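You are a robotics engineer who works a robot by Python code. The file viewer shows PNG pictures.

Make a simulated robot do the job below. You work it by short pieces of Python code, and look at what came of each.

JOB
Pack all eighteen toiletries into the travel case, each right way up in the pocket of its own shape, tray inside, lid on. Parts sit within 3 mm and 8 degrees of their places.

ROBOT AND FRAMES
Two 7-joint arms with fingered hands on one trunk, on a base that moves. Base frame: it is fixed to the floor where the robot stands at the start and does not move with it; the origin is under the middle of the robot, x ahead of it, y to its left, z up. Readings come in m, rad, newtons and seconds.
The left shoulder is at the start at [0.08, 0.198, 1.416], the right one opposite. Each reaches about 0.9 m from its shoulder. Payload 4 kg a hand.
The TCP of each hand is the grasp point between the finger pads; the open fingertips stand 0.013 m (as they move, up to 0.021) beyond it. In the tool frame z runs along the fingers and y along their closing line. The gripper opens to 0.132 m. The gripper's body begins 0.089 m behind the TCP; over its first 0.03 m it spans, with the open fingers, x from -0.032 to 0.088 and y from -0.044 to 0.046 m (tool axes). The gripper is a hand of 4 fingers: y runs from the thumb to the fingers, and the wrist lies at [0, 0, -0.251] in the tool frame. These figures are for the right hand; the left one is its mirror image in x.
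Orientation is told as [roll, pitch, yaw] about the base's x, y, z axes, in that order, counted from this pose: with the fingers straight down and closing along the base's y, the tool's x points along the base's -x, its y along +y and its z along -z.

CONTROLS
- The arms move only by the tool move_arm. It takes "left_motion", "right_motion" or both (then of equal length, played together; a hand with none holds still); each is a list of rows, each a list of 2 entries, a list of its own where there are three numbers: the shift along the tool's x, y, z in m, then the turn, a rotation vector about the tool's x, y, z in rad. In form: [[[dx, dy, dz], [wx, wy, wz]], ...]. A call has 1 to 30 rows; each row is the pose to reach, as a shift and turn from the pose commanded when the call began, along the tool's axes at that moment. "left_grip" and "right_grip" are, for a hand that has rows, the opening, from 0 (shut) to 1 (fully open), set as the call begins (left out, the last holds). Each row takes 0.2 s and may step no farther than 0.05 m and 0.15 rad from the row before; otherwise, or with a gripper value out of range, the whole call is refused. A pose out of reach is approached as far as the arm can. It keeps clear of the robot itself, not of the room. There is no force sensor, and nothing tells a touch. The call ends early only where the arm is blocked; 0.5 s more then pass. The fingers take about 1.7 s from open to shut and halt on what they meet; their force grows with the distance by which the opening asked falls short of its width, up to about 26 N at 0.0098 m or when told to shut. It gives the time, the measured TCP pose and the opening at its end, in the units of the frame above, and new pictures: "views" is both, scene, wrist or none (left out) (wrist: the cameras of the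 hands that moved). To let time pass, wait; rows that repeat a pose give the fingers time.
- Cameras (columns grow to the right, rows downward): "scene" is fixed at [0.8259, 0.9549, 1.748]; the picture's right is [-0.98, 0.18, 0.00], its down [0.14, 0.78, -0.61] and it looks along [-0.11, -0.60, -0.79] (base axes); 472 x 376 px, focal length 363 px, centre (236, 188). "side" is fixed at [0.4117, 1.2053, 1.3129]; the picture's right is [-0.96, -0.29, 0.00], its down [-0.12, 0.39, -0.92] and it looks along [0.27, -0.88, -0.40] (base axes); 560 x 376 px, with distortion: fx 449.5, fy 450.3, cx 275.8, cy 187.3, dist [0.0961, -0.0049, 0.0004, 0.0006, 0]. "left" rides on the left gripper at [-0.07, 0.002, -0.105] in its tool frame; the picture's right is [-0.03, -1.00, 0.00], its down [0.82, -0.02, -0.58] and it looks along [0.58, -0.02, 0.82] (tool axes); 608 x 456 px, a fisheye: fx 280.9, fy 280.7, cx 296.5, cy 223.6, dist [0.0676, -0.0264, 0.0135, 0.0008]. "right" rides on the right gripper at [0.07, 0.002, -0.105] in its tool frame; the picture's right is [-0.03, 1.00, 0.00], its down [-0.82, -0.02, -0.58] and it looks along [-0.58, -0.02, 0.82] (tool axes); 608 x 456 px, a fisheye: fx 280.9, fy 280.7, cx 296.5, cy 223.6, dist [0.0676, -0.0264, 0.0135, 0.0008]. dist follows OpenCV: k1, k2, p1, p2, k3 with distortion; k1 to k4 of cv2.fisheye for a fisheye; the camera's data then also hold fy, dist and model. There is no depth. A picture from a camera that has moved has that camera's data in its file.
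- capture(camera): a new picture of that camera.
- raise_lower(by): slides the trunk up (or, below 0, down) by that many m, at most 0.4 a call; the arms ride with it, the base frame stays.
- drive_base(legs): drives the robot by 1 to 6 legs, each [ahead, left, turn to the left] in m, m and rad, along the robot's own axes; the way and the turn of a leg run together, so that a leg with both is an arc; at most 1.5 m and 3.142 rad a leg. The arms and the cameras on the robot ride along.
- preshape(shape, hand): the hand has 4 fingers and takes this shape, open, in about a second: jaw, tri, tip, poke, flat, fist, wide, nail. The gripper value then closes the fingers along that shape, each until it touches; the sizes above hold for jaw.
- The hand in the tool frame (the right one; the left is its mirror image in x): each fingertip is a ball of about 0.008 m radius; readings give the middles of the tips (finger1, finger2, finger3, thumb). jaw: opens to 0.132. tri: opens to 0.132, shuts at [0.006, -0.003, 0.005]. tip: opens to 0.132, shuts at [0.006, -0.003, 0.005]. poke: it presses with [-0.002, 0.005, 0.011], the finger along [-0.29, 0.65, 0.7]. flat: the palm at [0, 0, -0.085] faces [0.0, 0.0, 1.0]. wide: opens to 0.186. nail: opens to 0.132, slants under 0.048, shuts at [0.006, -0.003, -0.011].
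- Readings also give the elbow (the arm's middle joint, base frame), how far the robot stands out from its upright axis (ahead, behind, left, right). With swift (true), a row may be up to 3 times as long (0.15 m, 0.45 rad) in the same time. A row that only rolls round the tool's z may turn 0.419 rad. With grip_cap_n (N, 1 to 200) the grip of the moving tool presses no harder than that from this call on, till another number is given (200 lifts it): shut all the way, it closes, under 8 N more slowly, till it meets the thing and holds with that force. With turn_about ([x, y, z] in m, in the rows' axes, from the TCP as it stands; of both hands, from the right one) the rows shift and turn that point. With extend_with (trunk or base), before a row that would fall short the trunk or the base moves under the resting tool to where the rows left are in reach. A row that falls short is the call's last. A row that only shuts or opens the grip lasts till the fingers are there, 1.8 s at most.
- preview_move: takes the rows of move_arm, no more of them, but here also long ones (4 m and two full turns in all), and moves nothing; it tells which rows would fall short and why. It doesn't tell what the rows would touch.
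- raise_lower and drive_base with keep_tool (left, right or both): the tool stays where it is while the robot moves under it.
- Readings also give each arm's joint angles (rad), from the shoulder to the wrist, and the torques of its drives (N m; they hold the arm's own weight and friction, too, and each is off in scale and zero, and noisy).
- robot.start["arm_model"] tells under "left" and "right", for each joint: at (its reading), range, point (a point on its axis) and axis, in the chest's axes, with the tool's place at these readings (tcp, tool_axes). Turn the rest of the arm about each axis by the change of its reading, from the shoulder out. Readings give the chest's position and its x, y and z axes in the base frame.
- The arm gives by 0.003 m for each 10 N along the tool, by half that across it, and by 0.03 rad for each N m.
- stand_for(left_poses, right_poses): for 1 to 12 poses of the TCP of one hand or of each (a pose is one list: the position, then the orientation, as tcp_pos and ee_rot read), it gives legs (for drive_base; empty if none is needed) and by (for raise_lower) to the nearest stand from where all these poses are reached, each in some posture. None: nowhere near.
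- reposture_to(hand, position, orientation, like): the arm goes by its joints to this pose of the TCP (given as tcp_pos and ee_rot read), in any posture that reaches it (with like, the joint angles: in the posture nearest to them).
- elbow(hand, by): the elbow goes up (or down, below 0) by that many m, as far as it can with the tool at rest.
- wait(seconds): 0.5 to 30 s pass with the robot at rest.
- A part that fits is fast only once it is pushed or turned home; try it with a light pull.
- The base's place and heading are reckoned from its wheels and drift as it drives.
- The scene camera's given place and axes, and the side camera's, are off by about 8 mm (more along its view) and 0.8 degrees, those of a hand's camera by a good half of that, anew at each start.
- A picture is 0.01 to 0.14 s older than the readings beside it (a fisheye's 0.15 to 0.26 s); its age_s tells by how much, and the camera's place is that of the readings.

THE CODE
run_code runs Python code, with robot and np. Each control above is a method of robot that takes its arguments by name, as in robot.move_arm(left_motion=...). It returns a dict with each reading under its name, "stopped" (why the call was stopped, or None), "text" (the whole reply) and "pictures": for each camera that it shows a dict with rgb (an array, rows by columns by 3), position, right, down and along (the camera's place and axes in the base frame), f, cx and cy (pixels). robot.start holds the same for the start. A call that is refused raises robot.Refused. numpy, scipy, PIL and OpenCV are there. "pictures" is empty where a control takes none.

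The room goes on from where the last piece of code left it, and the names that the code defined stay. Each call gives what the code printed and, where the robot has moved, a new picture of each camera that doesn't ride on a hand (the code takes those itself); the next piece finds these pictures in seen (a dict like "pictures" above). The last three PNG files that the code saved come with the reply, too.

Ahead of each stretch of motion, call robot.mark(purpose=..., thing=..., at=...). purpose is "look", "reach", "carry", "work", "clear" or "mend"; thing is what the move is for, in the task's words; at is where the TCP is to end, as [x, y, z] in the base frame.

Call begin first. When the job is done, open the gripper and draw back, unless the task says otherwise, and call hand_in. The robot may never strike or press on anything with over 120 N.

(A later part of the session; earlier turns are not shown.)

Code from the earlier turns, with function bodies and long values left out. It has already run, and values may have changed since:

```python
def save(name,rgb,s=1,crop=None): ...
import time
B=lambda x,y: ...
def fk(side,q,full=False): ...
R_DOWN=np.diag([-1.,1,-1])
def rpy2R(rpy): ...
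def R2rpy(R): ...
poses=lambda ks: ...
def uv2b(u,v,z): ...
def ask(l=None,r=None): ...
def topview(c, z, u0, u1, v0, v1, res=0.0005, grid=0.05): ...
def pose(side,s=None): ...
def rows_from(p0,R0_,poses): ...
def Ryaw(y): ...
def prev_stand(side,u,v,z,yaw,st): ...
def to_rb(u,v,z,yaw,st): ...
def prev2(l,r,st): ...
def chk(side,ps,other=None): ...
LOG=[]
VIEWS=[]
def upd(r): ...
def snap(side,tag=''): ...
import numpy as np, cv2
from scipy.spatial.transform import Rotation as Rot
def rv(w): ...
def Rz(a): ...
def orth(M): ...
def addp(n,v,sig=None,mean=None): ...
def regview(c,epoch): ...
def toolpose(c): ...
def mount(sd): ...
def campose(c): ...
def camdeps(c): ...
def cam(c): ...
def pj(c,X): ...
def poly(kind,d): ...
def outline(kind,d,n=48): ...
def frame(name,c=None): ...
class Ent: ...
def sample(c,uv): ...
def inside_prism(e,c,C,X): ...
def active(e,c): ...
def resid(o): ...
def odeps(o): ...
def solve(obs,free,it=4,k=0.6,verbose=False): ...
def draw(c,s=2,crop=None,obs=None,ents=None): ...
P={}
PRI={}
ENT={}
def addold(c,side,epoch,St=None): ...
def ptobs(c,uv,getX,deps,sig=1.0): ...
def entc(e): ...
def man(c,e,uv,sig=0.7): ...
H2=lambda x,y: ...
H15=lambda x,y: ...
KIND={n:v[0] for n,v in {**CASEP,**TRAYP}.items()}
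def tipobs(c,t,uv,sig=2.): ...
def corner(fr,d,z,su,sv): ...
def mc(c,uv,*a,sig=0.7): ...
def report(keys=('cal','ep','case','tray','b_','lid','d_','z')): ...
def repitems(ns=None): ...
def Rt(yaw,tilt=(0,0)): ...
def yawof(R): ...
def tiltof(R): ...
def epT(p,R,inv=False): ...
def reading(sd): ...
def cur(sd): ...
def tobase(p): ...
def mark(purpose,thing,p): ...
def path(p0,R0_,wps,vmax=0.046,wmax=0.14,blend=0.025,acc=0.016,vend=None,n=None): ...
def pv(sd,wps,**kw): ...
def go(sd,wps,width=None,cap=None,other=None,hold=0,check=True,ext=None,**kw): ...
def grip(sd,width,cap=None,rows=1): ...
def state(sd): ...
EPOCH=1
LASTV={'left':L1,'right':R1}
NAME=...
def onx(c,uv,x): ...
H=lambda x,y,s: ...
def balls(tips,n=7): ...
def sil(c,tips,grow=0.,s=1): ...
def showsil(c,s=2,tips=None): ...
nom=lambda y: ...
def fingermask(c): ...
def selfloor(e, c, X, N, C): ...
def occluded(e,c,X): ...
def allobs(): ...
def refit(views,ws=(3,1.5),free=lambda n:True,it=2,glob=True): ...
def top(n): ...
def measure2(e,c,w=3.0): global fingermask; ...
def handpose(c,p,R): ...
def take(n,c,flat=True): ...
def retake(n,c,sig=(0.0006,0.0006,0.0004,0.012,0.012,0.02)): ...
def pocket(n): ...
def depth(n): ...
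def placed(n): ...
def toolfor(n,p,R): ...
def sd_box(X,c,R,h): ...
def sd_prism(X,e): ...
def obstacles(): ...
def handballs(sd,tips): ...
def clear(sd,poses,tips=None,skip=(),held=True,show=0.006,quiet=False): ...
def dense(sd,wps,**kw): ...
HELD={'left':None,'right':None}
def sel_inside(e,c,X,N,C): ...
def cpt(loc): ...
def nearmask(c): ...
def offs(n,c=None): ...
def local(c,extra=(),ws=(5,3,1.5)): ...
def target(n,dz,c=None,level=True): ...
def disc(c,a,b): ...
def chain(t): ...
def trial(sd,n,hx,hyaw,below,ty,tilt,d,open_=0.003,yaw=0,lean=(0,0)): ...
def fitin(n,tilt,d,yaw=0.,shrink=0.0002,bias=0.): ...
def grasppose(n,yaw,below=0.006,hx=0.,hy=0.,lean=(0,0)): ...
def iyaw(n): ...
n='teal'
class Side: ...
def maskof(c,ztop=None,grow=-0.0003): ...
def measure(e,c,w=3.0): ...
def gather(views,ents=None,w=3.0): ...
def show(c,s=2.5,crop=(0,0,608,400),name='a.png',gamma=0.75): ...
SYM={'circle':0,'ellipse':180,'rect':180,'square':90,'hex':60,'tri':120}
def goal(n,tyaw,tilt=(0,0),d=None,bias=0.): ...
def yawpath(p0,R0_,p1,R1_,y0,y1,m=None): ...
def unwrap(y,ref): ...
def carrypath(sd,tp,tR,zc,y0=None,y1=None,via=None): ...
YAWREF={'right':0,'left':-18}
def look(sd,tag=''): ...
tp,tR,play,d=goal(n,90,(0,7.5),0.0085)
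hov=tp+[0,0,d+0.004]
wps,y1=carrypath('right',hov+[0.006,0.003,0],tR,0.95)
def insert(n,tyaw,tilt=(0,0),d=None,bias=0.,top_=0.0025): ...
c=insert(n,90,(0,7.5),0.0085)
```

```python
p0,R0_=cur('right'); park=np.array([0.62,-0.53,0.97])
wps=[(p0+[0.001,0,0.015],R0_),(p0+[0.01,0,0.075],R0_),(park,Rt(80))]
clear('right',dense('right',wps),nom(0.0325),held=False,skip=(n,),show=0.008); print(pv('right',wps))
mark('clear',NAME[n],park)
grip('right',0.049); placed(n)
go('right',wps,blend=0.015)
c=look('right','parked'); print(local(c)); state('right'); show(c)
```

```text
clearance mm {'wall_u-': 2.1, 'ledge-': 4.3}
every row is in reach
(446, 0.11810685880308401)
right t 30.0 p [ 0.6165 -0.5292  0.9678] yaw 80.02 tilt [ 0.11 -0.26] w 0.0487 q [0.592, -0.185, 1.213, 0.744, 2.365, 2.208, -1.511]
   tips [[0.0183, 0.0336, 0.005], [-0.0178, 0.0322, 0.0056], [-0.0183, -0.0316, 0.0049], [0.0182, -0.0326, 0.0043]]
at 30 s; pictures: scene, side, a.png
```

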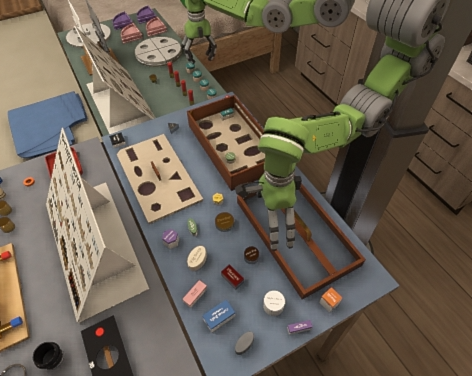

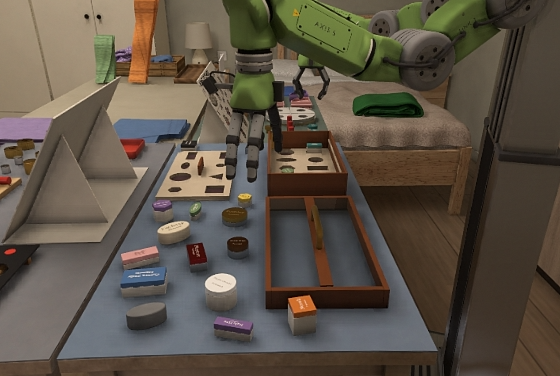

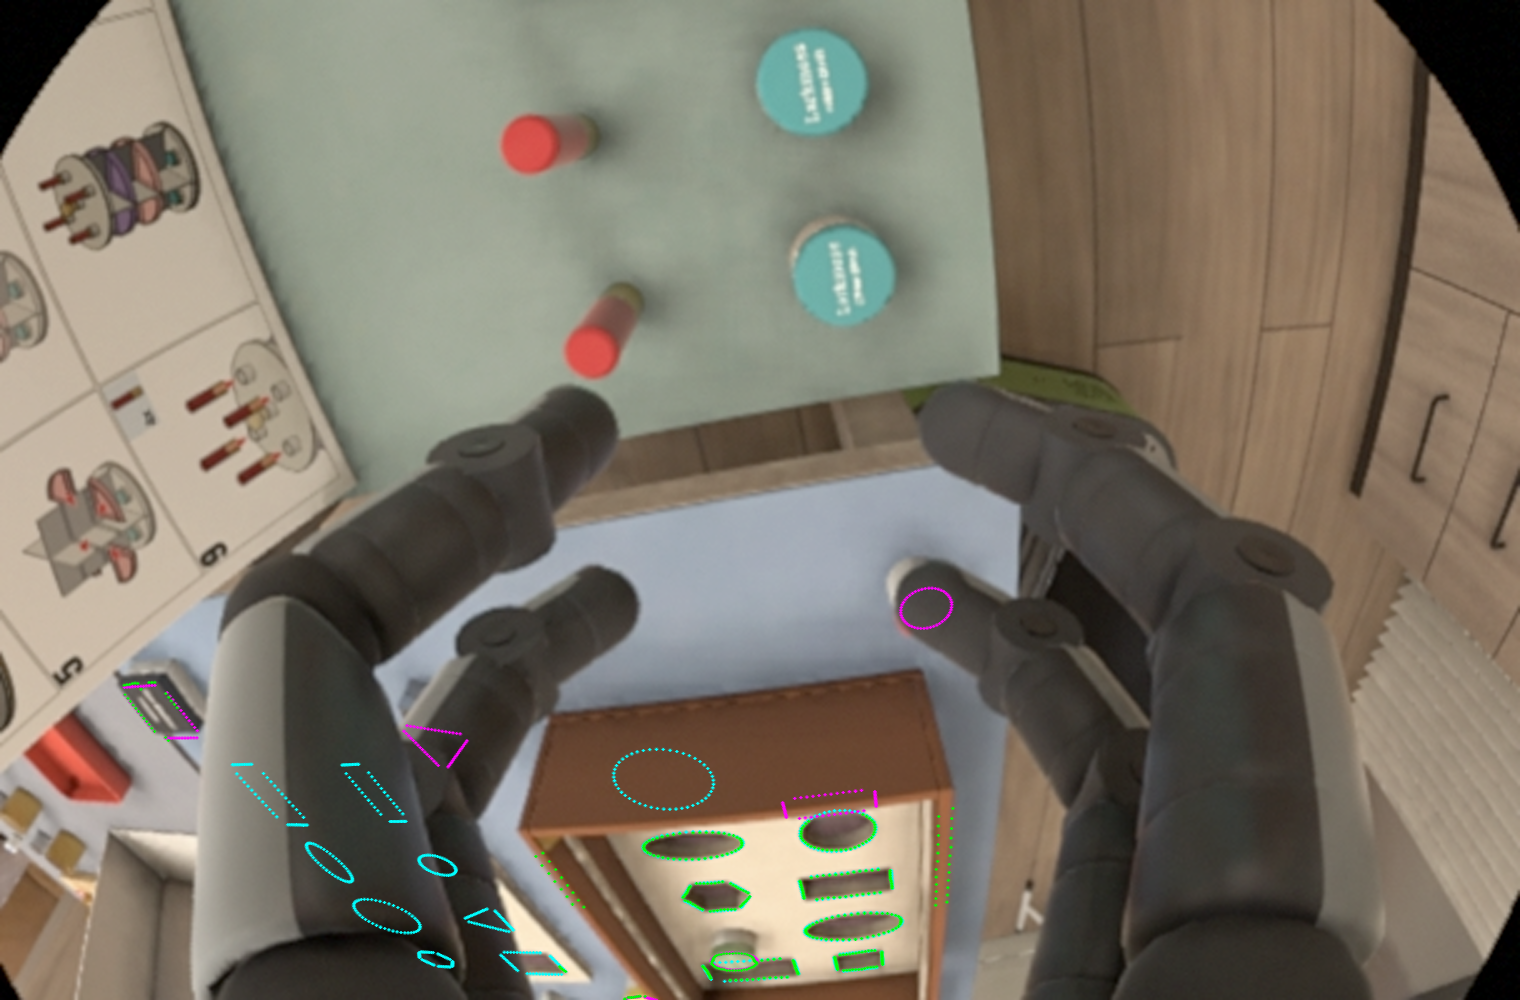

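```python
print(refit([c],(1.5,)))
def trial(sd,n,hx,hyaw,below,ty,tilt,d,open_=0.003,yaw=0,lean=(0,0),bias=0):
    p,R,play=fitin(n,tilt,d,yaw,0.,bias); Rh=rv(np.radians([lean[0],lean[1],0]))@R_DOWN@Rz(np.radians(hyaw)); q=np.array([hx,0,0.005])+Rh@[0,0,-(P['_H'+n][0]-below)]
    tR=R@Rh.T; tp=p-tR@q; up=[(tp+[0,0,z],tR) for z in (0,.005,.01,.02,.03,.045,.06)]
    a=clear(sd,up,nom(ty),skip=(n,),held=False,quiet=True,show=0.005); b=clear(sd,up,nom(ty+open_),skip=(n,),held=False,quiet=True,show=0.004)
    print(n,'tilt',tilt,'lean',lean,'hand',tiltof(tR).round(1),'d',d,'yaw %.0f'%yawof(tR),'play %.2f'%(play*1000),'held',a,'open',b); return tp,tR
for t,d in ((10,.008),(13,.008),(15,.008),(15,.010),(18,.008),(20,.008)):
    for ln in (0,-6,-10): trial('left','blue',0.0,0,0.005,0.0198+0.0062,(t,0),d,yaw=180,lean=(ln,0))
```

```text
(10081, 0.11615942419313993)
blue tilt (10, 0) lean (0, 0) hand [ 9.9 -0.1] d 0.008 yaw 179 play 0.60 held {'wall_v+': -4.2} open {'wall_v+': -6.1}
blue tilt (10, 0) lean (-6, 0) hand [15.8 -0.2] d 0.008 yaw 179 play 0.60 held {'wall_v+': -0.4, 'insert': 4.1, 'ground': 4.3} open {'wall_v+': -2.6, 'ground': 2.8, 'insert': 3.3}
blue tilt (10, 0) lean (-10, 0) hand [19.6 -0.2] d 0.008 yaw 179 play 0.60 held {'wall_v+': 1.7, 'ground': 2.3, 'insert': 2.4} open {'wall_v+': -0.4, 'ground': 0.6, 'insert': 1.4}
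blue tilt (13, 0) lean (0, 0) hand [12.9 -0.2] d 0.008 yaw 179 play 0.59 held {'wall_v+': -1.2} open {'wall_v+': -3.1}
blue tilt (13, 0) lean (-6, 0) hand [18.7 -0.2] d 0.008 yaw 179 play 0.59 held {'wall_v+': 2.2, 'ground': 2.6, 'insert': 3.6} open {'wall_v+': 0.1, 'ground': 1.0, 'insert': 2.6}
blue tilt (13, 0) lean (-10, 0) hand [22.4 -0.3] d 0.008 yaw 179 play 0.59 held {'ground': 0.8, 'insert': 1.9, 'wall_v+': 4.5} open {'ground': -0.9, 'insert': 0.7, 'wall_v+': 2.5}
blue tilt (15, 0) lean (0, 0) hand [14.8 -0.2] d 0.008 yaw 179 play 0.61 held {'wall_v+': 0.7, 'ground': 4.8} open {'wall_v+': -1.4, 'ground': 3.5}
blue tilt (15, 0) lean (-6, 0) hand [20.5 -0.3] d 0.008 yaw 179 play 0.61 held {'ground': 1.4, 'insert': 3.2, 'wall_v+': 4.0} open {'ground': -0.2, 'wall_v+': 1.9, 'insert': 2.1}
blue tilt (15, 0) lean (-10, 0) hand [24.2 -0.3] d 0.008 yaw 179 play 0.61 held {'ground': -0.1, 'insert': 1.6} open {'ground': -1.8, 'insert': 0.3}
blue tilt (15, 0) lean (0, 0) hand [14.8 -0.2] d 0.01 yaw 179 play 0.34 held {'wall_v+': 0.5, 'ground': 3.6, 'insert': 3.8} open {'wall_v+': -1.7, 'ground': 2.1, 'insert': 3.0}
blue tilt (15, 0) lean (-6, 0) hand [20.5 -0.3] d 0.01 yaw 179 play 0.34 held {'ground': 0.6, 'insert': 1.2, 'wall_v+': 3.7} open {'ground': -1.1, 'insert': 0.1, 'wall_v+': 1.7}
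blue tilt (15, 0) lean (-10, 0) hand [24.2 -0.3] d 0.01 yaw 179 play 0.34 held {'insert': -0.4, 'ground': -0.4} open {'ground': -2.0, 'insert': -1.7}
blue tilt (18, 0) lean (0, 0) hand [17.7 -0.2] d 0.008 yaw 179 play 0.67 held {'ground': 3.0, 'wall_v+': 3.3} open {'wall_v+': 1.2, 'ground': 1.6}
blue tilt (18, 0) lean (-6, 0) hand [23.3 -0.3] d 0.008 yaw 179 play 0.67 held {'ground': -0.1, 'insert': 2.6} open {'ground': -1.8, 'insert': 1.4}
blue tilt (18, 0) lean (-10, 0) hand [26.9 -0.3] d 0.008 yaw 179 play 0.67 held {'ground': -1.2, 'insert': 1.0} open {'ground': -2.9, 'insert': -0.4}
blue tilt (20, 0) lean (0, 0) hand [19.6 -0.2] d 0.008 yaw 179 play 0.74 held {'ground': 1.7, 'insert': 4.7} open {'ground': 0.3, 'wall_v+': 3.0, 'insert': 3.6}
blue tilt (20, 0) lean (-6, 0) hand [25.1 -0.3] d 0.008 yaw 179 play 0.74 held {'ground': -1.1, 'insert': 2.2} open {'ground': -2.8, 'insert': 0.8}
blue tilt (20, 0) lean (-10, 0) hand [28.6 -0.4] d 0.008 yaw 179 play 0.74 held {'ground': -2.1, 'insert': 0.6} open {'ground': -3.2, 'insert': -0.9}
at 30 s; pictures: none, as the robot has not moved
```

```python
YAW={'left':-18.,'right':80.}
def cy(sd): return unwrap(yawof(cur(sd)[1]),YAW[sd])
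def reachpath(sd,gp,gR,y1,zc,hz,out=None):
    p0,R0_=cur(sd); y0=cy(sd); wps=[]
    if out: wps=list(out); p0,R0_=out[-1]
    elif p0[2]<zc-0.003: p0=np.r_[p0[:2],zc]; wps=[(p0,R0_)]
    b=np.r_[gp[:2],max(min(zc,p0[2]),gp[2]+hz)]; wps+=yawpath(p0,R0_,b,gR,y0,y1)
    if b[2]>gp[2]+hz+1e-4: wps.append((gp+[0,0,hz],gR))
    return wps
def reach(sd,n,y1,width,zc=0.93,hz=0.025,out=None,dry=False,ext=None,**g):
    gp,gR=grasppose(n,y1,**g); wps=reachpath(sd,gp,gR,y1,zc,hz,out); GR[sd]=(n,y1,g); tips=nom(0.008+width/2)
    clear(sd,dense(sd,wps)[8:]+[(gp+[0,0,z],gR) for z in(0.015,0.008,0)],tips,held=False,show=0.008)
    if dry: print(pv(sd,wps+[(gp,gR)])); return
    mark('reach',NAME[n],gp); go(sd,wps,width=width,vend=0.008,hold=1,ext=ext); YAW[sd]=y1
    c=look(sd,'hover '+n); local(c,('i_'+n,)); print(refit([c],(2.5,1.5),it=1)); state(sd); repitems([n]); return c
GR={}
n='brown'; reach('left',n,-100,0.046,dry=True)
c=reach('left',n,-100,0.046); show(c)
```

```text
clearance mm {'lid': 2.5, 'brown': 6.9}
every row is in reach
clearance mm {'lid': 2.5, 'brown': 6.9}
(10349, 0.11971498324813407)
left t 34.1 p [0.8288 0.2404 0.873 ] yaw -99.82 tilt [ 0.09 -0.18] w 0.0462 q [0.457, -0.209, 0.552, 1.414, 0.763, -2.176, 0.45]
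   tips [[-0.0182, 0.03, 0.0054], [0.0177, 0.0301, 0.0047], [0.0188, -0.0293, 0.0054], [-0.0175, -0.0301, 0.0053]]
brown   [0.8286 0.242 ] -7.6 top 0.8489 item [42.3] pocket [44.8] [-0.0438 -0.0671] sd [0.1]
at 34 s; pictures: scene, side, a.png
```

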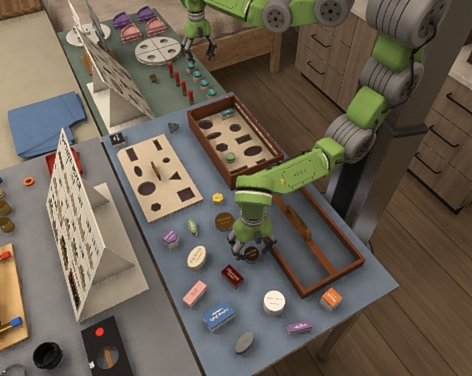

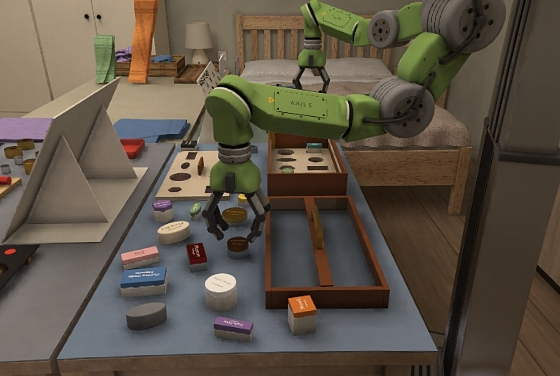

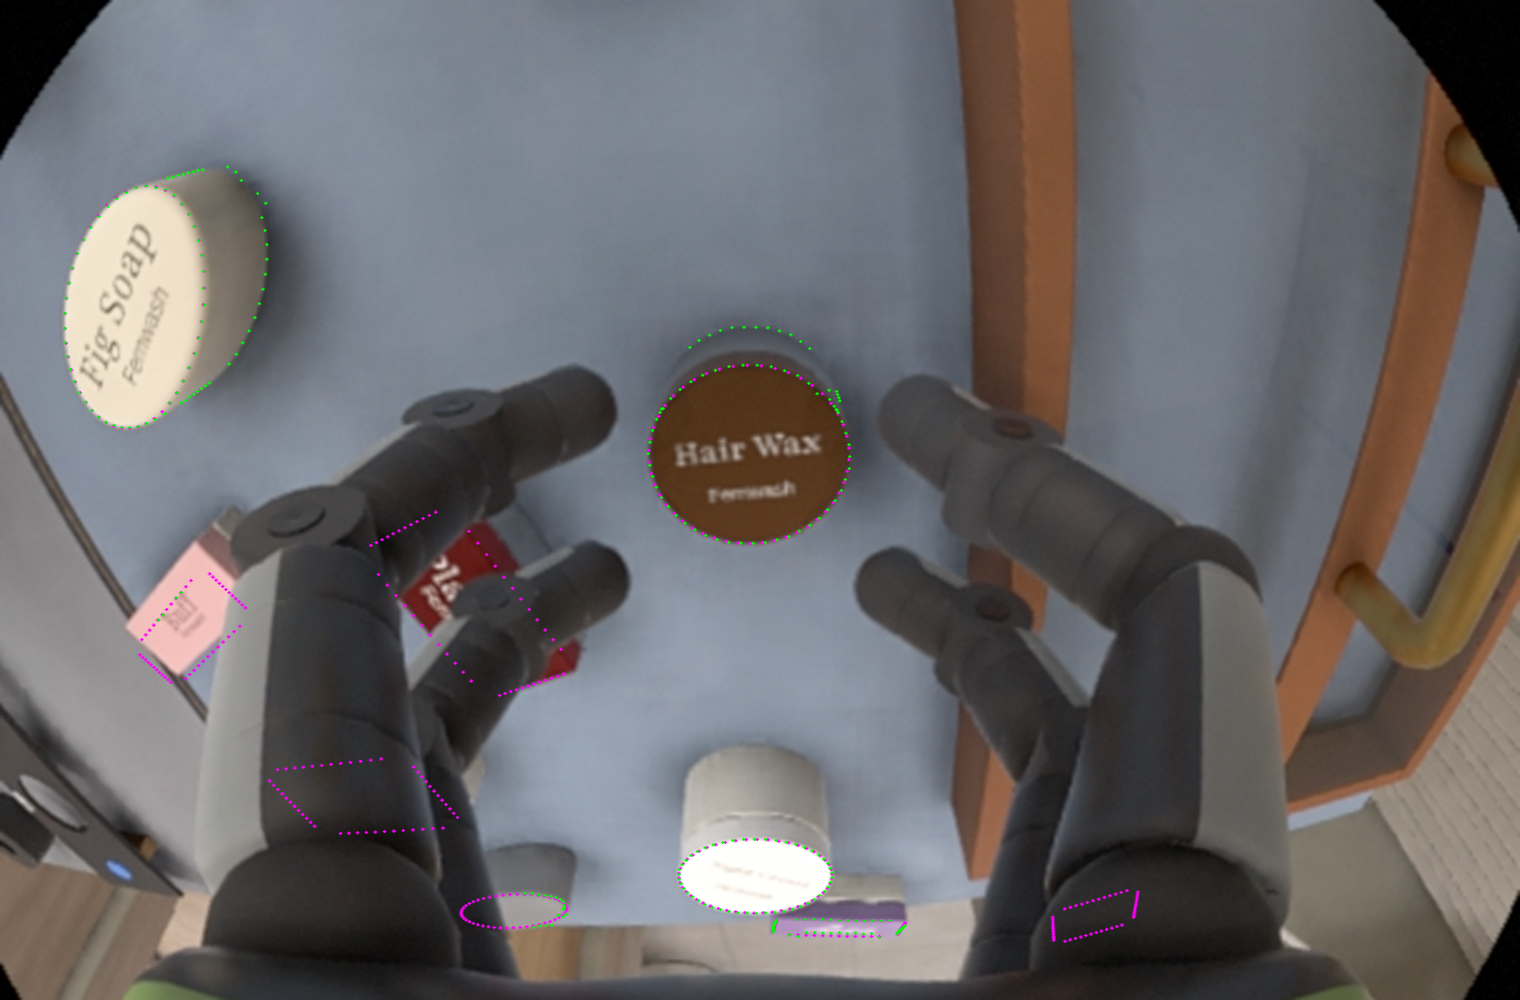

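```python
for k in KIND:
    f={'hex':1/.866,'tri':2}.get(KIND[k],1); PRI['di_'+k]=(P['dp_'+k]-0.00125*f,np.full(len(P['di_'+k]),0.0003*f))
P['di_pink']=PRI['di_pink'][0].copy(); P['di_lip']=PRI['di_lip'][0].copy(); P['di_tri']=PRI['di_tri'][0].copy()
def grasp(sd,width=None,close=0.,cap=10):
    n,y1,g=GR[sd]
    if KIND[n]!='circle':
        s=90 if SYM[KIND[n]] in(180,90) else 30; y1=iyaw(n)+np.round((y1-iyaw(n))/s)*s; YAW[sd]=y1
    gp,gR=grasppose(n,y1,**g); clear(sd,[(gp,gR)],None if width is None else nom(0.008+width/2),held=False,show=0.005)
    go(sd,[(gp,gR)],width=width,vend=0.005); grip(sd,close,cap=cap)
    c=look(sd,'grasp '+n); take(n,c); local(c); state(sd); print('   aim',gp,round(y1,1),'in hand',P[ENT[n].fr]); return c
c=grasp('left',0.041); show(c)
```

```text
clearance mm {'lid': 4.4, 'brown': 4.5}
left t 36.5 p [0.8282 0.2419 0.8489] yaw -100.30 tilt [ 0.05 -0.01] w 0.0259 q [0.459, -0.18, 0.49, 1.374, 0.703, -2.075, 0.379]
   tips [[-0.0178, 0.0197, 0.0034], [0.017, 0.0194, 0.0048], [0.0183, -0.0204, 0.0047], [-0.0191, -0.0182, 0.0045]]
   aim [0.8286 0.242  0.8479] -100 in hand [ 0.0004  0.001   0.0269 -0.0054  0.0019  1.6176]
at 37 s; pictures: scene, side, a.png
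```

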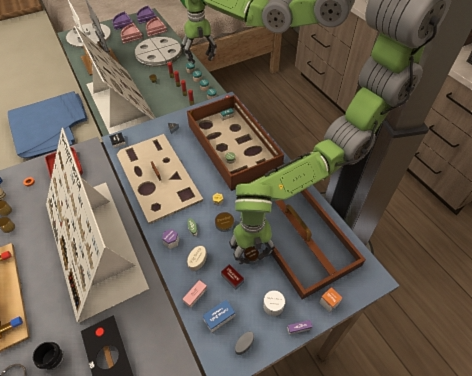

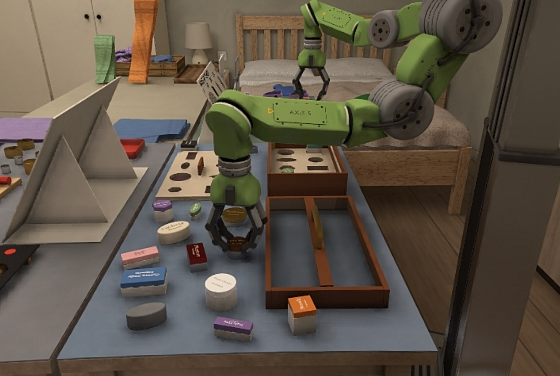

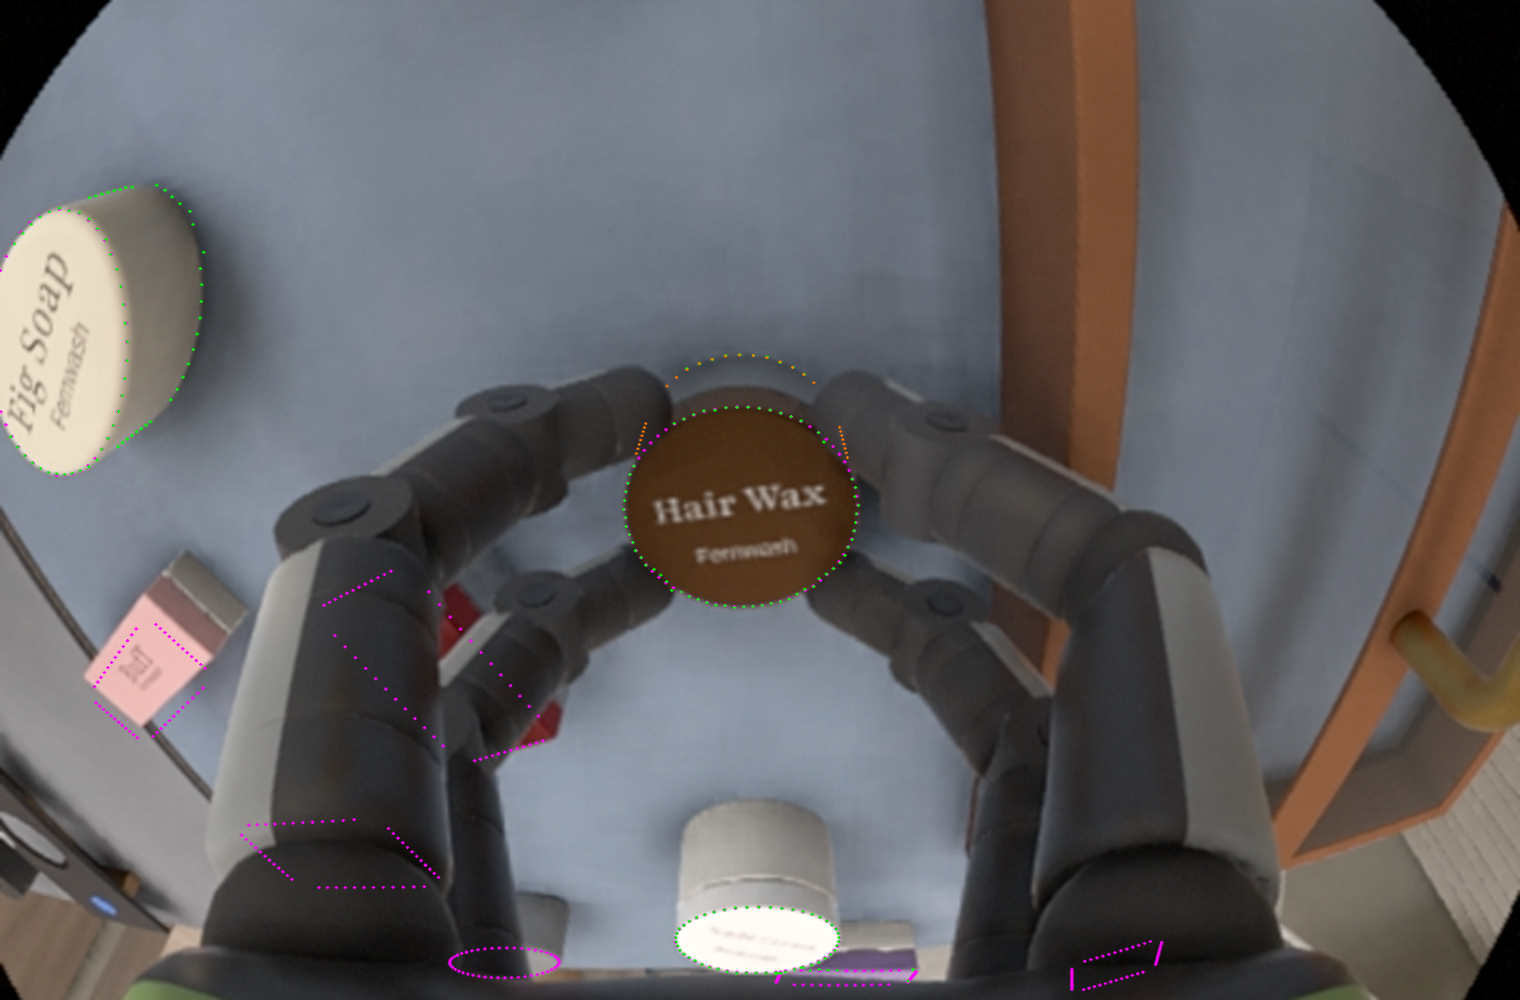

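```python
P['_Hpink'][0]=0.021; P['i_pink'][:2]=[1.0125,0.266]
def carry(sd,tyaw,tilt=(0,0),d=None,zc=None,gap=0.004,inward=(0,0),dry=False,bias=0.,ext=None,via=None,sig=(0.001,0.0008,0.001,0.015,0.02,0.02)):
    n=HELD[sd]; tp,tR,play,d=goal(n,tyaw,tilt,d,bias); hov=tp+[0,0,d+gap]; zc=zc or 0.8965+0.018+P[ENT[n].fr][2]+0.02*np.sin(np.radians(np.hypot(*tilt)))
    p0,R0_=cur(sd); y0=cy(sd); y1=unwrap(yawof(tR),tyaw); a=np.r_[p0[:2],zc]; b=np.r_[hov[:2]+inward,zc]
    wps=[(a,R0_)]+yawpath(a,R0_,b,tR,y0,y1)+[(hov,tR)]
    if via: wps=via(wps)
    clear(sd,dense(sd,wps)[4:],show=0.008); clear(sd,[(tp,tR)],show=0.004)
    if dry: print(pv(sd,wps+[(tp,tR)]),play); return
    mark('carry',NAME[n],tp); go(sd,wps,vend=0.006,hold=1,ext=ext); YAW[sd]=y1; PL[sd]=(tyaw,tilt,d,bias)
    c=look(sd,'over '+n); retake(n,c,sig); local(c); print(refit([c],(1.5,),it=1)); offs(n); state(sd); return c
PL={}
carry('left',-180,dry=True)
c=carry('left',-180); show(c); print(P[ENT['teal'].fr],pocket('teal')[0],P[ENT['ground'].fr],pocket('ground')[0]); report(('cal_l','cal_r'))
```

```text
clearance mm {}
clearance mm {'insert': 3.9}
every row is in reach 0.0012331901742594041
clearance mm {}
clearance mm {'insert': 3.9}
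(11003, 0.12025886617261422)
brown foot - pocket mm [2.31 1.2  5.29] yaw 0.00 tilt [-0.45  0.65] hand [ 0.0008  0.0007  0.0265  0.0016 -0.0089  1.6176] view [ 0.0005  0.0005 -0.     -0.0008 -0.0007  0.0015]
left t 41.0 p [ 0.6257 -0.2339  0.8729] yaw -179.72 tilt [-0.36  0.14] w 0.0243 q [-0.895, 0.089, 0.543, 1.045, 0.696, -2.054, 0.337]
   tips [[-0.018, 0.0192, 0.0044], [0.017, 0.0194, 0.0048], [0.0183, -0.0204, 0.0047], [-0.0185, -0.0169, 0.0048]]
[ 0.6237 -0.3023  0.8303 -0.0068  0.0069 -0.0162] [ 0.6236 -0.3029  0.8411] [ 0.7138 -0.1034  0.8294 -0.0115  0.0002 -0.0043] [ 0.7128 -0.1032  0.8411]
cal_left [ 0.004  -0.0005 -0.0029  0.      0.0074 -0.0005] [0.0004 0.0004 0.0004 0.0012 0.0012 0.0012]
cal_right [-0.0045 -0.0044  0.0037 -0.002   0.0022  0.0049] [0.0003 0.0003 0.0003 0.0006 0.0008 0.0009]
at 41 s; pictures: scene, side, a.png
```

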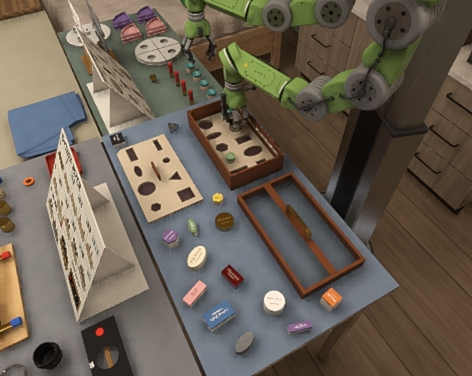

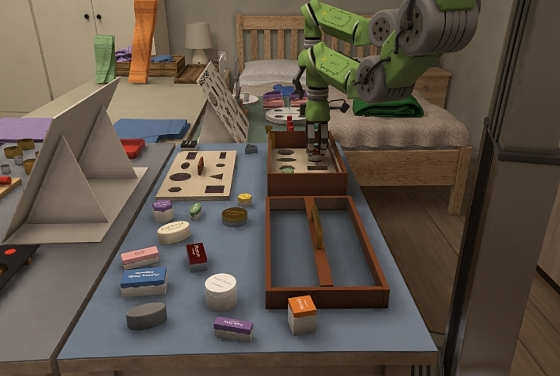

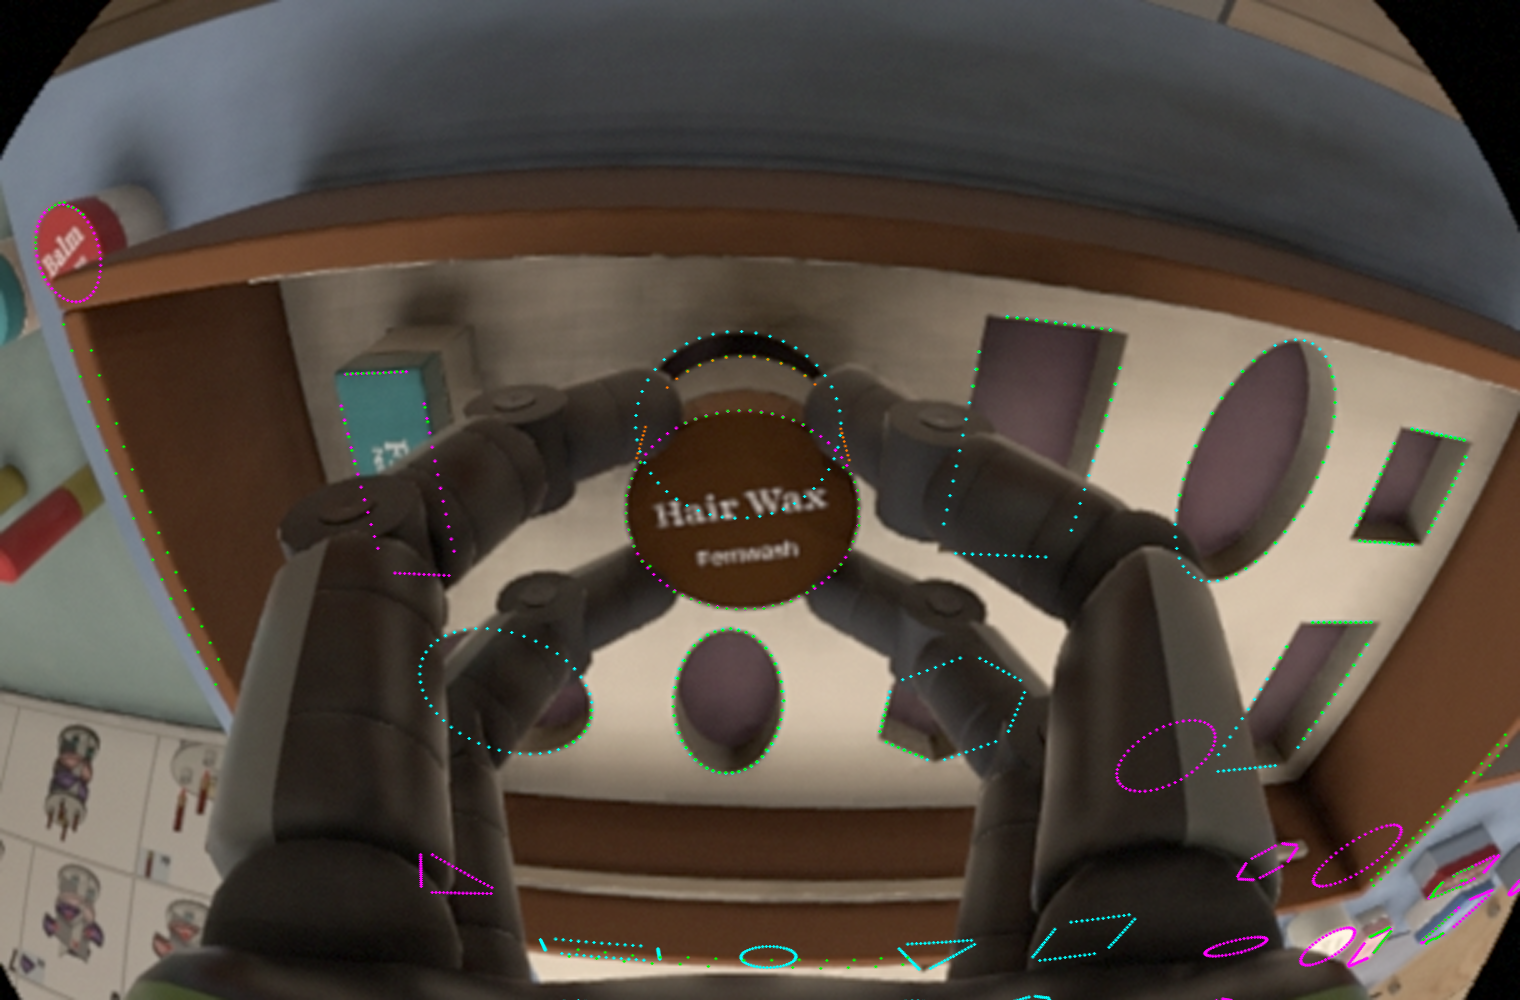

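```python
c=insert(n,*PL['left']); show(c)
```

```text
clearance mm {'insert': 3.4}
brown foot - pocket mm [  0.08  -0.24 -10.08] yaw -0.00 tilt [ 0.07 -0.5 ] hand [ 0.0014  0.0006  0.0267 -0.0031  0.0003  1.6176] view [ 0.0006  0.0006 -0.0015  0.0006 -0.0014  0.0003]
left t 43.2 p [ 0.6226 -0.2356  0.8577] yaw 179.81 tilt [-0.11 -0.48] w 0.0242 q [-0.911, 0.108, 0.503, 1.023, 0.651, -1.993, 0.309]
   tips [[-0.0175, 0.0172, 0.0043], [0.0178, 0.0201, 0.0037], [0.0183, -0.0204, 0.0047], [-0.0181, -0.0176, 0.0055]]
   aim [ 0.6231 -0.2353  0.8574] -180.0 [ 0.09 -0.51] play 1.23
at 43 s; pictures: scene, side, a.png
```

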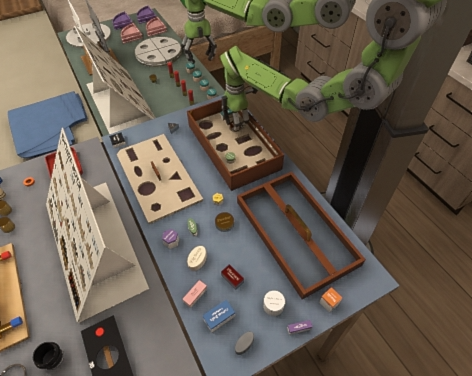

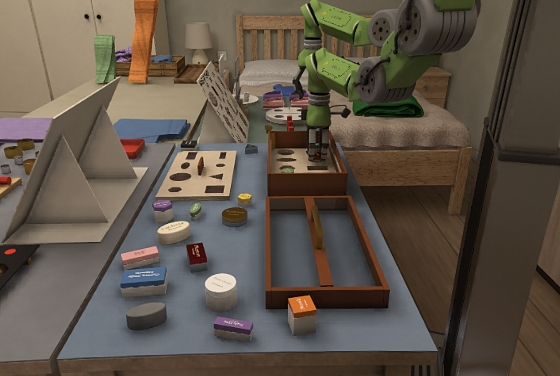

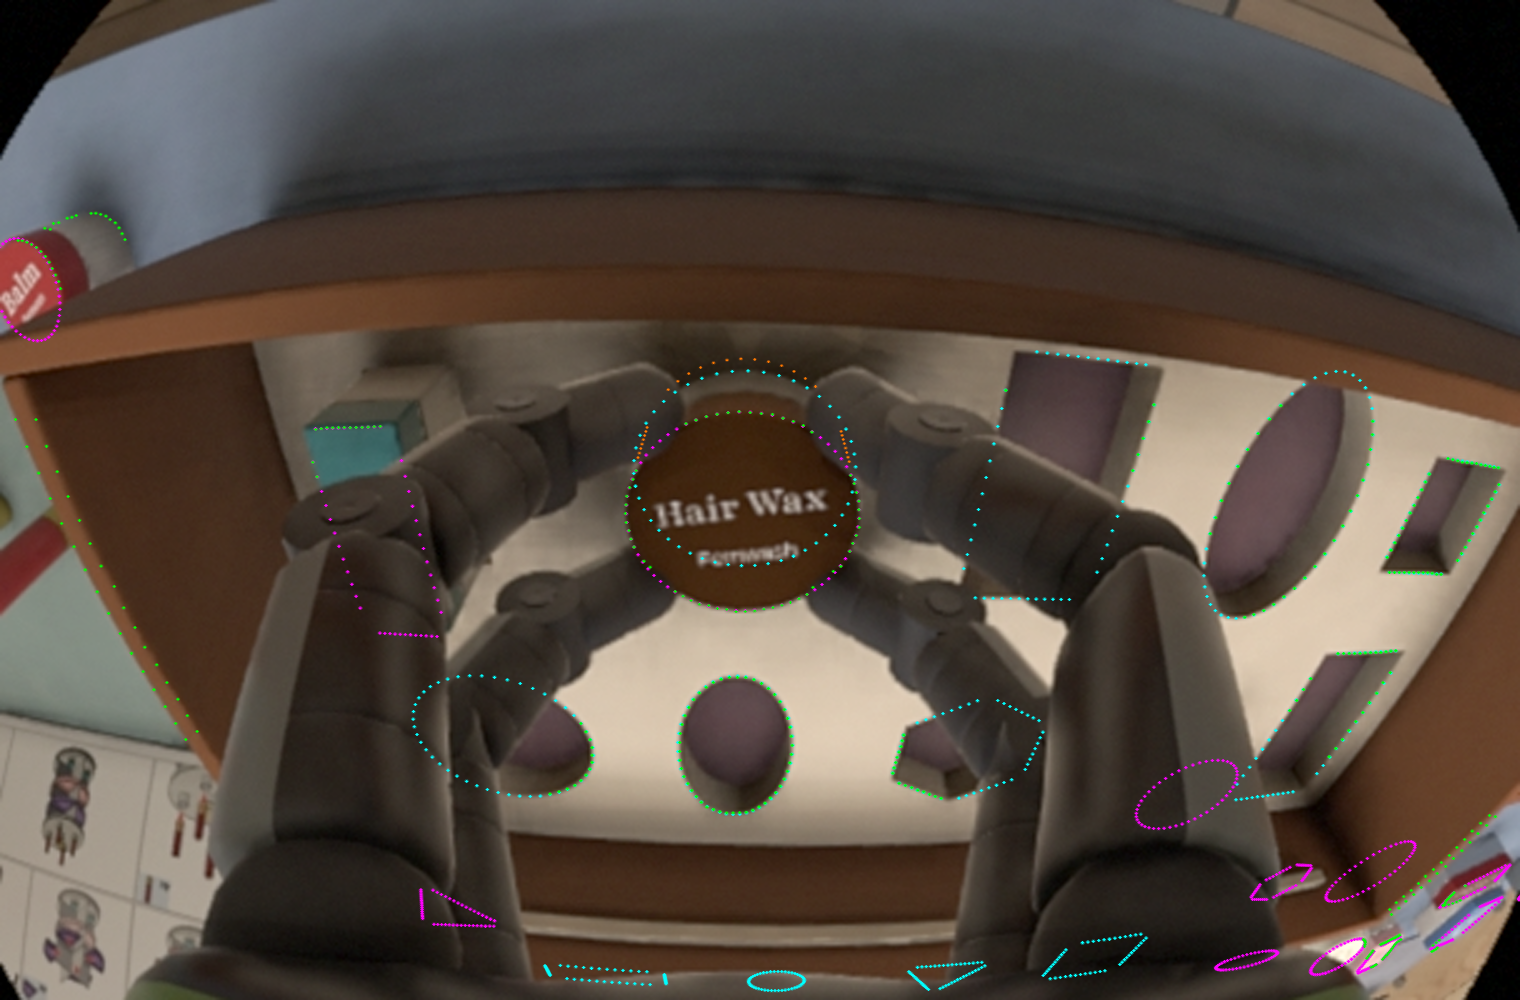

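```python
def release(sd,width,up=0.93,shift=None):
    n=HELD[sd]; p0,R0_=cur(sd); mark('clear',NAME[n],[p0[0],p0[1],up])
    if shift is None: grip(sd,width)
    else: go(sd,[(p0+shift,R0_)],width=width,vmax=0.002,acc=0.002,hold=1)
    placed(n); ESTP[sd]=(p0+(0 if shift is None else np.array(shift)),R0_)
ESTP={}
def cur(sd):
    c=LASTV.get(sd)
    if c is not None: return toolpose(c)
    if ESTP.get(sd) is not None and ESTP.get(sd+'_n')==len(LOG): return ESTP[sd]
    return reading(sd)
_release=release
def release(sd,width,up=0.93,shift=None): _release(sd,width,up,shift); ESTP[sd+'_n']=len(LOG)
release('left',0.040)
n='gray'; reach('left',n,iyaw(n)-180,0.034,dry=True,below=0.0055)
v=VIEWS[-3]; im=v['rgb'][0:300,400:608].astype(float); im=np.clip((im-80)*3.5,0,255).astype(np.uint8); save('a.png',im,4)
```

```text
clearance mm {'gray': 5.2}
every row is in reach
at 45 s; pictures: scene, side, a.png
```

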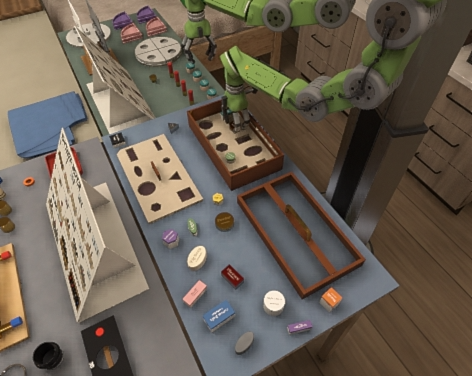

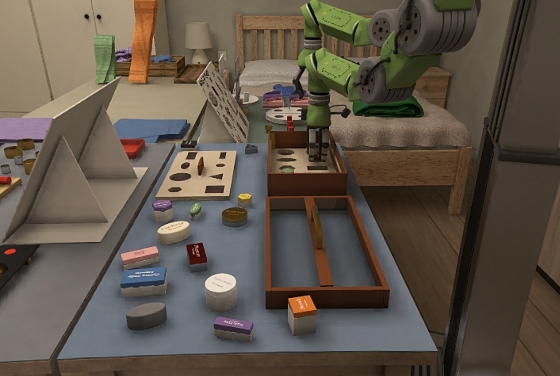

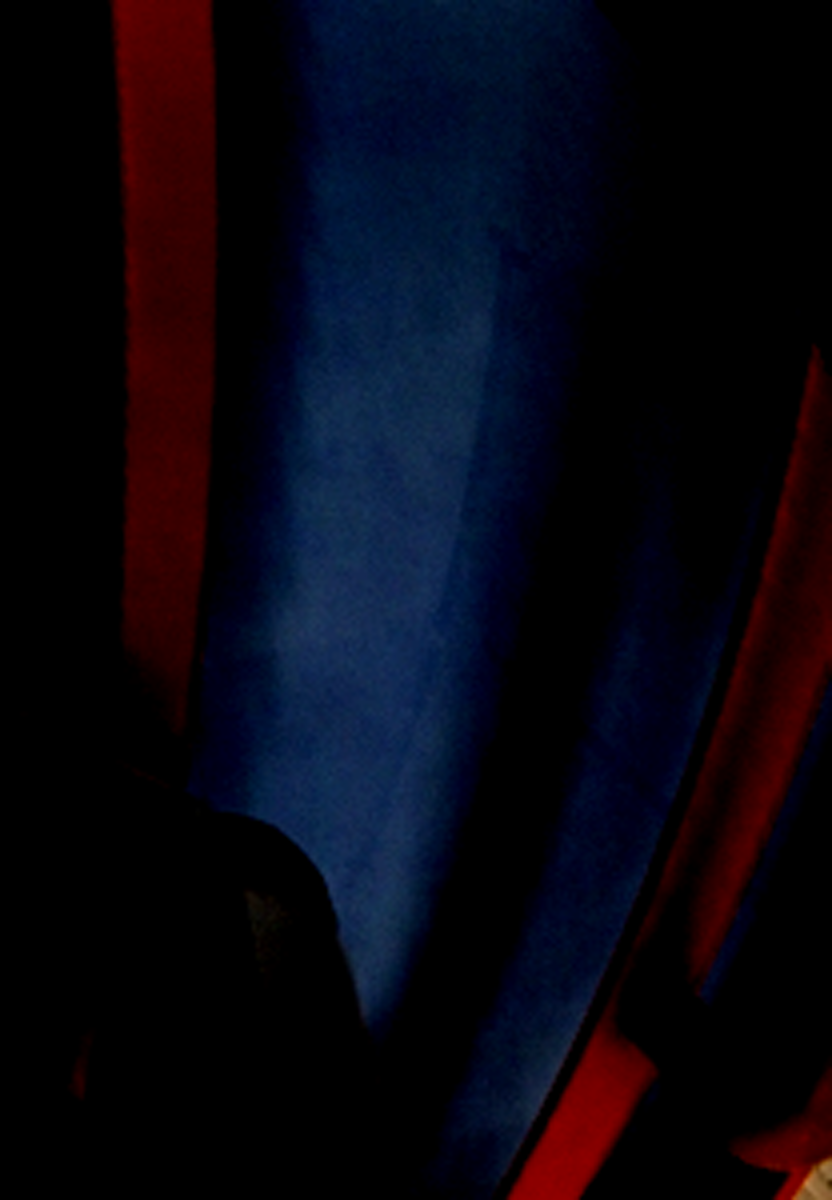

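```python
c=reach('left',n,iyaw(n)-180,0.040,below=0.0055); show(c); save('b.png',c['rgb'],5,(200,80,400,280))
```

```text
clearance mm {}
(11585, 0.12118518449627613)
left t 50.3 p [0.9595 0.4379 0.8731] yaw -160.37 tilt [ 0.2 -0.2] w 0.041 q [0.782, 0.63, 0.185, 0.681, 0.56, -1.798, -1.131]
   tips [[-0.0181, 0.0277, 0.0052], [0.0178, 0.0279, 0.0051], [0.017, -0.0285, 0.005], [-0.0188, -0.0283, 0.0053]]
gray    [0.9597 0.4375] 19.4 top 0.8477 item [58.6 28.3] pocket [61.5 31.8] [ 0.0435 -0.0672] sd [0.2 0.1]
at 50 s; pictures: scene, side, a.png, b.png
```

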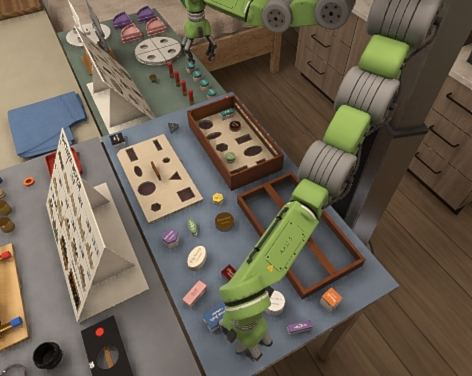

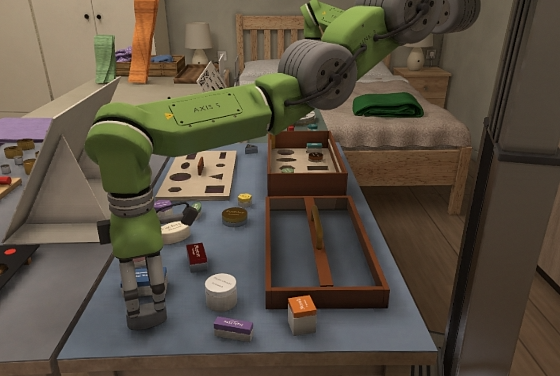

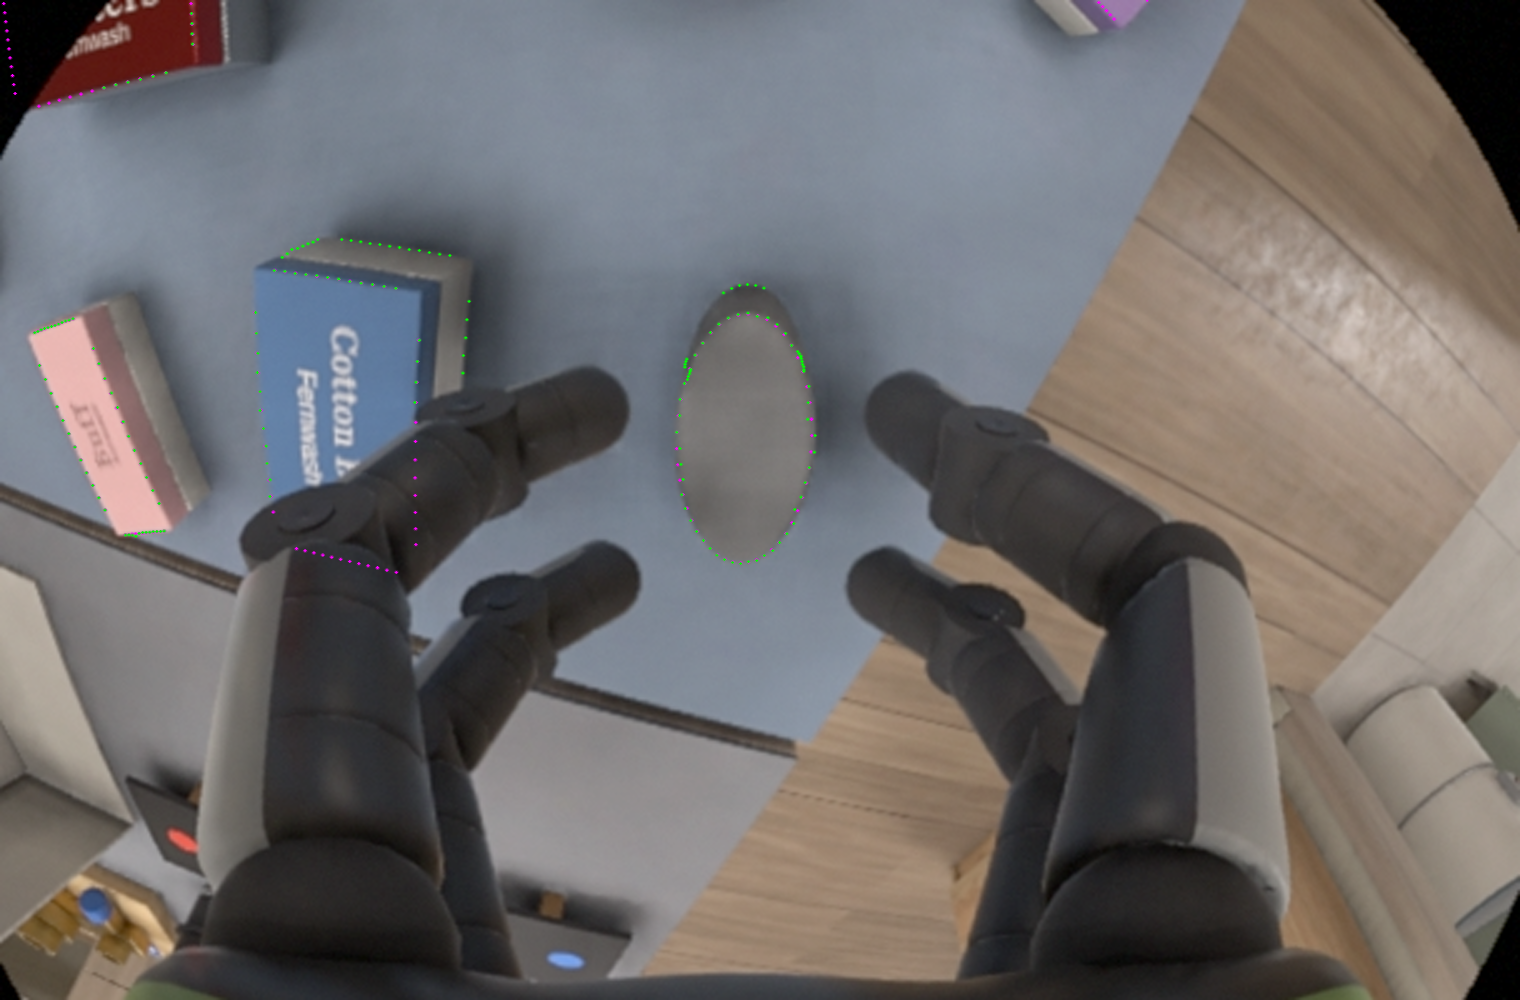

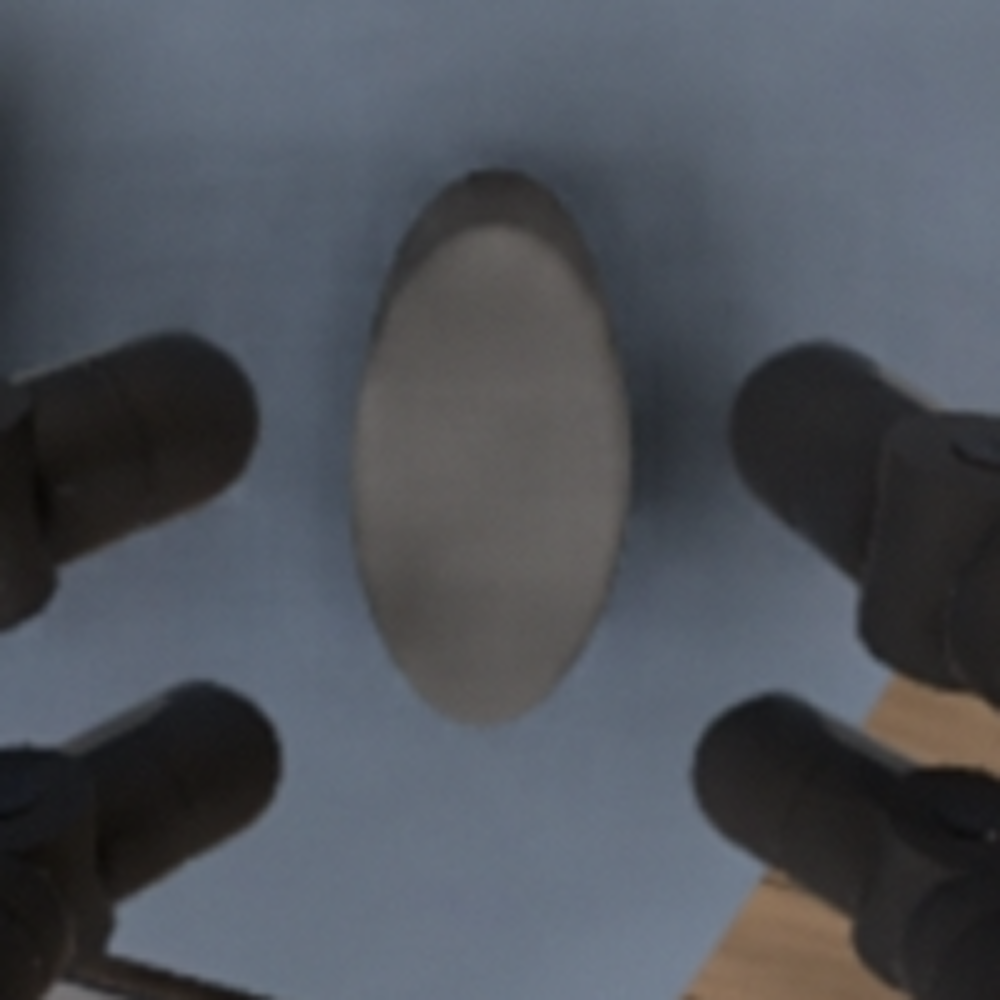

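```python
c=grasp('left',0.034); show(c)
p0,R0_=cur('left'); y0=cy('left')
lk=(np.array([0.89,0.30,0.975]),Rt(-172,(52,0))); wps=[(np.r_[p0[:2],0.885],R0_),lk]
clear('left',dense('left',wps)[4:],show=0.02); print(pv('left',wps))
```

```text
clearance mm {}
left t 52.5 p [0.9589 0.4361 0.8474] yaw -160.34 tilt [-0.27  0.24] w 0.0213 q [0.782, 0.721, 0.08, 0.581, 0.503, -1.66, -1.194]
   tips [[-0.0181, 0.0168, 0.0053], [0.0186, 0.0169, 0.0046], [0.0183, -0.0183, 0.0045], [-0.0191, -0.0182, 0.005]]
   aim [0.9597 0.4375 0.8472] -160.6 in hand [ 0.001   0.0002  0.0253 -0.0047  0.0068  3.1401]
clearance mm {}
every row is in reach
at 52 s; pictures: scene, side, a.png
```

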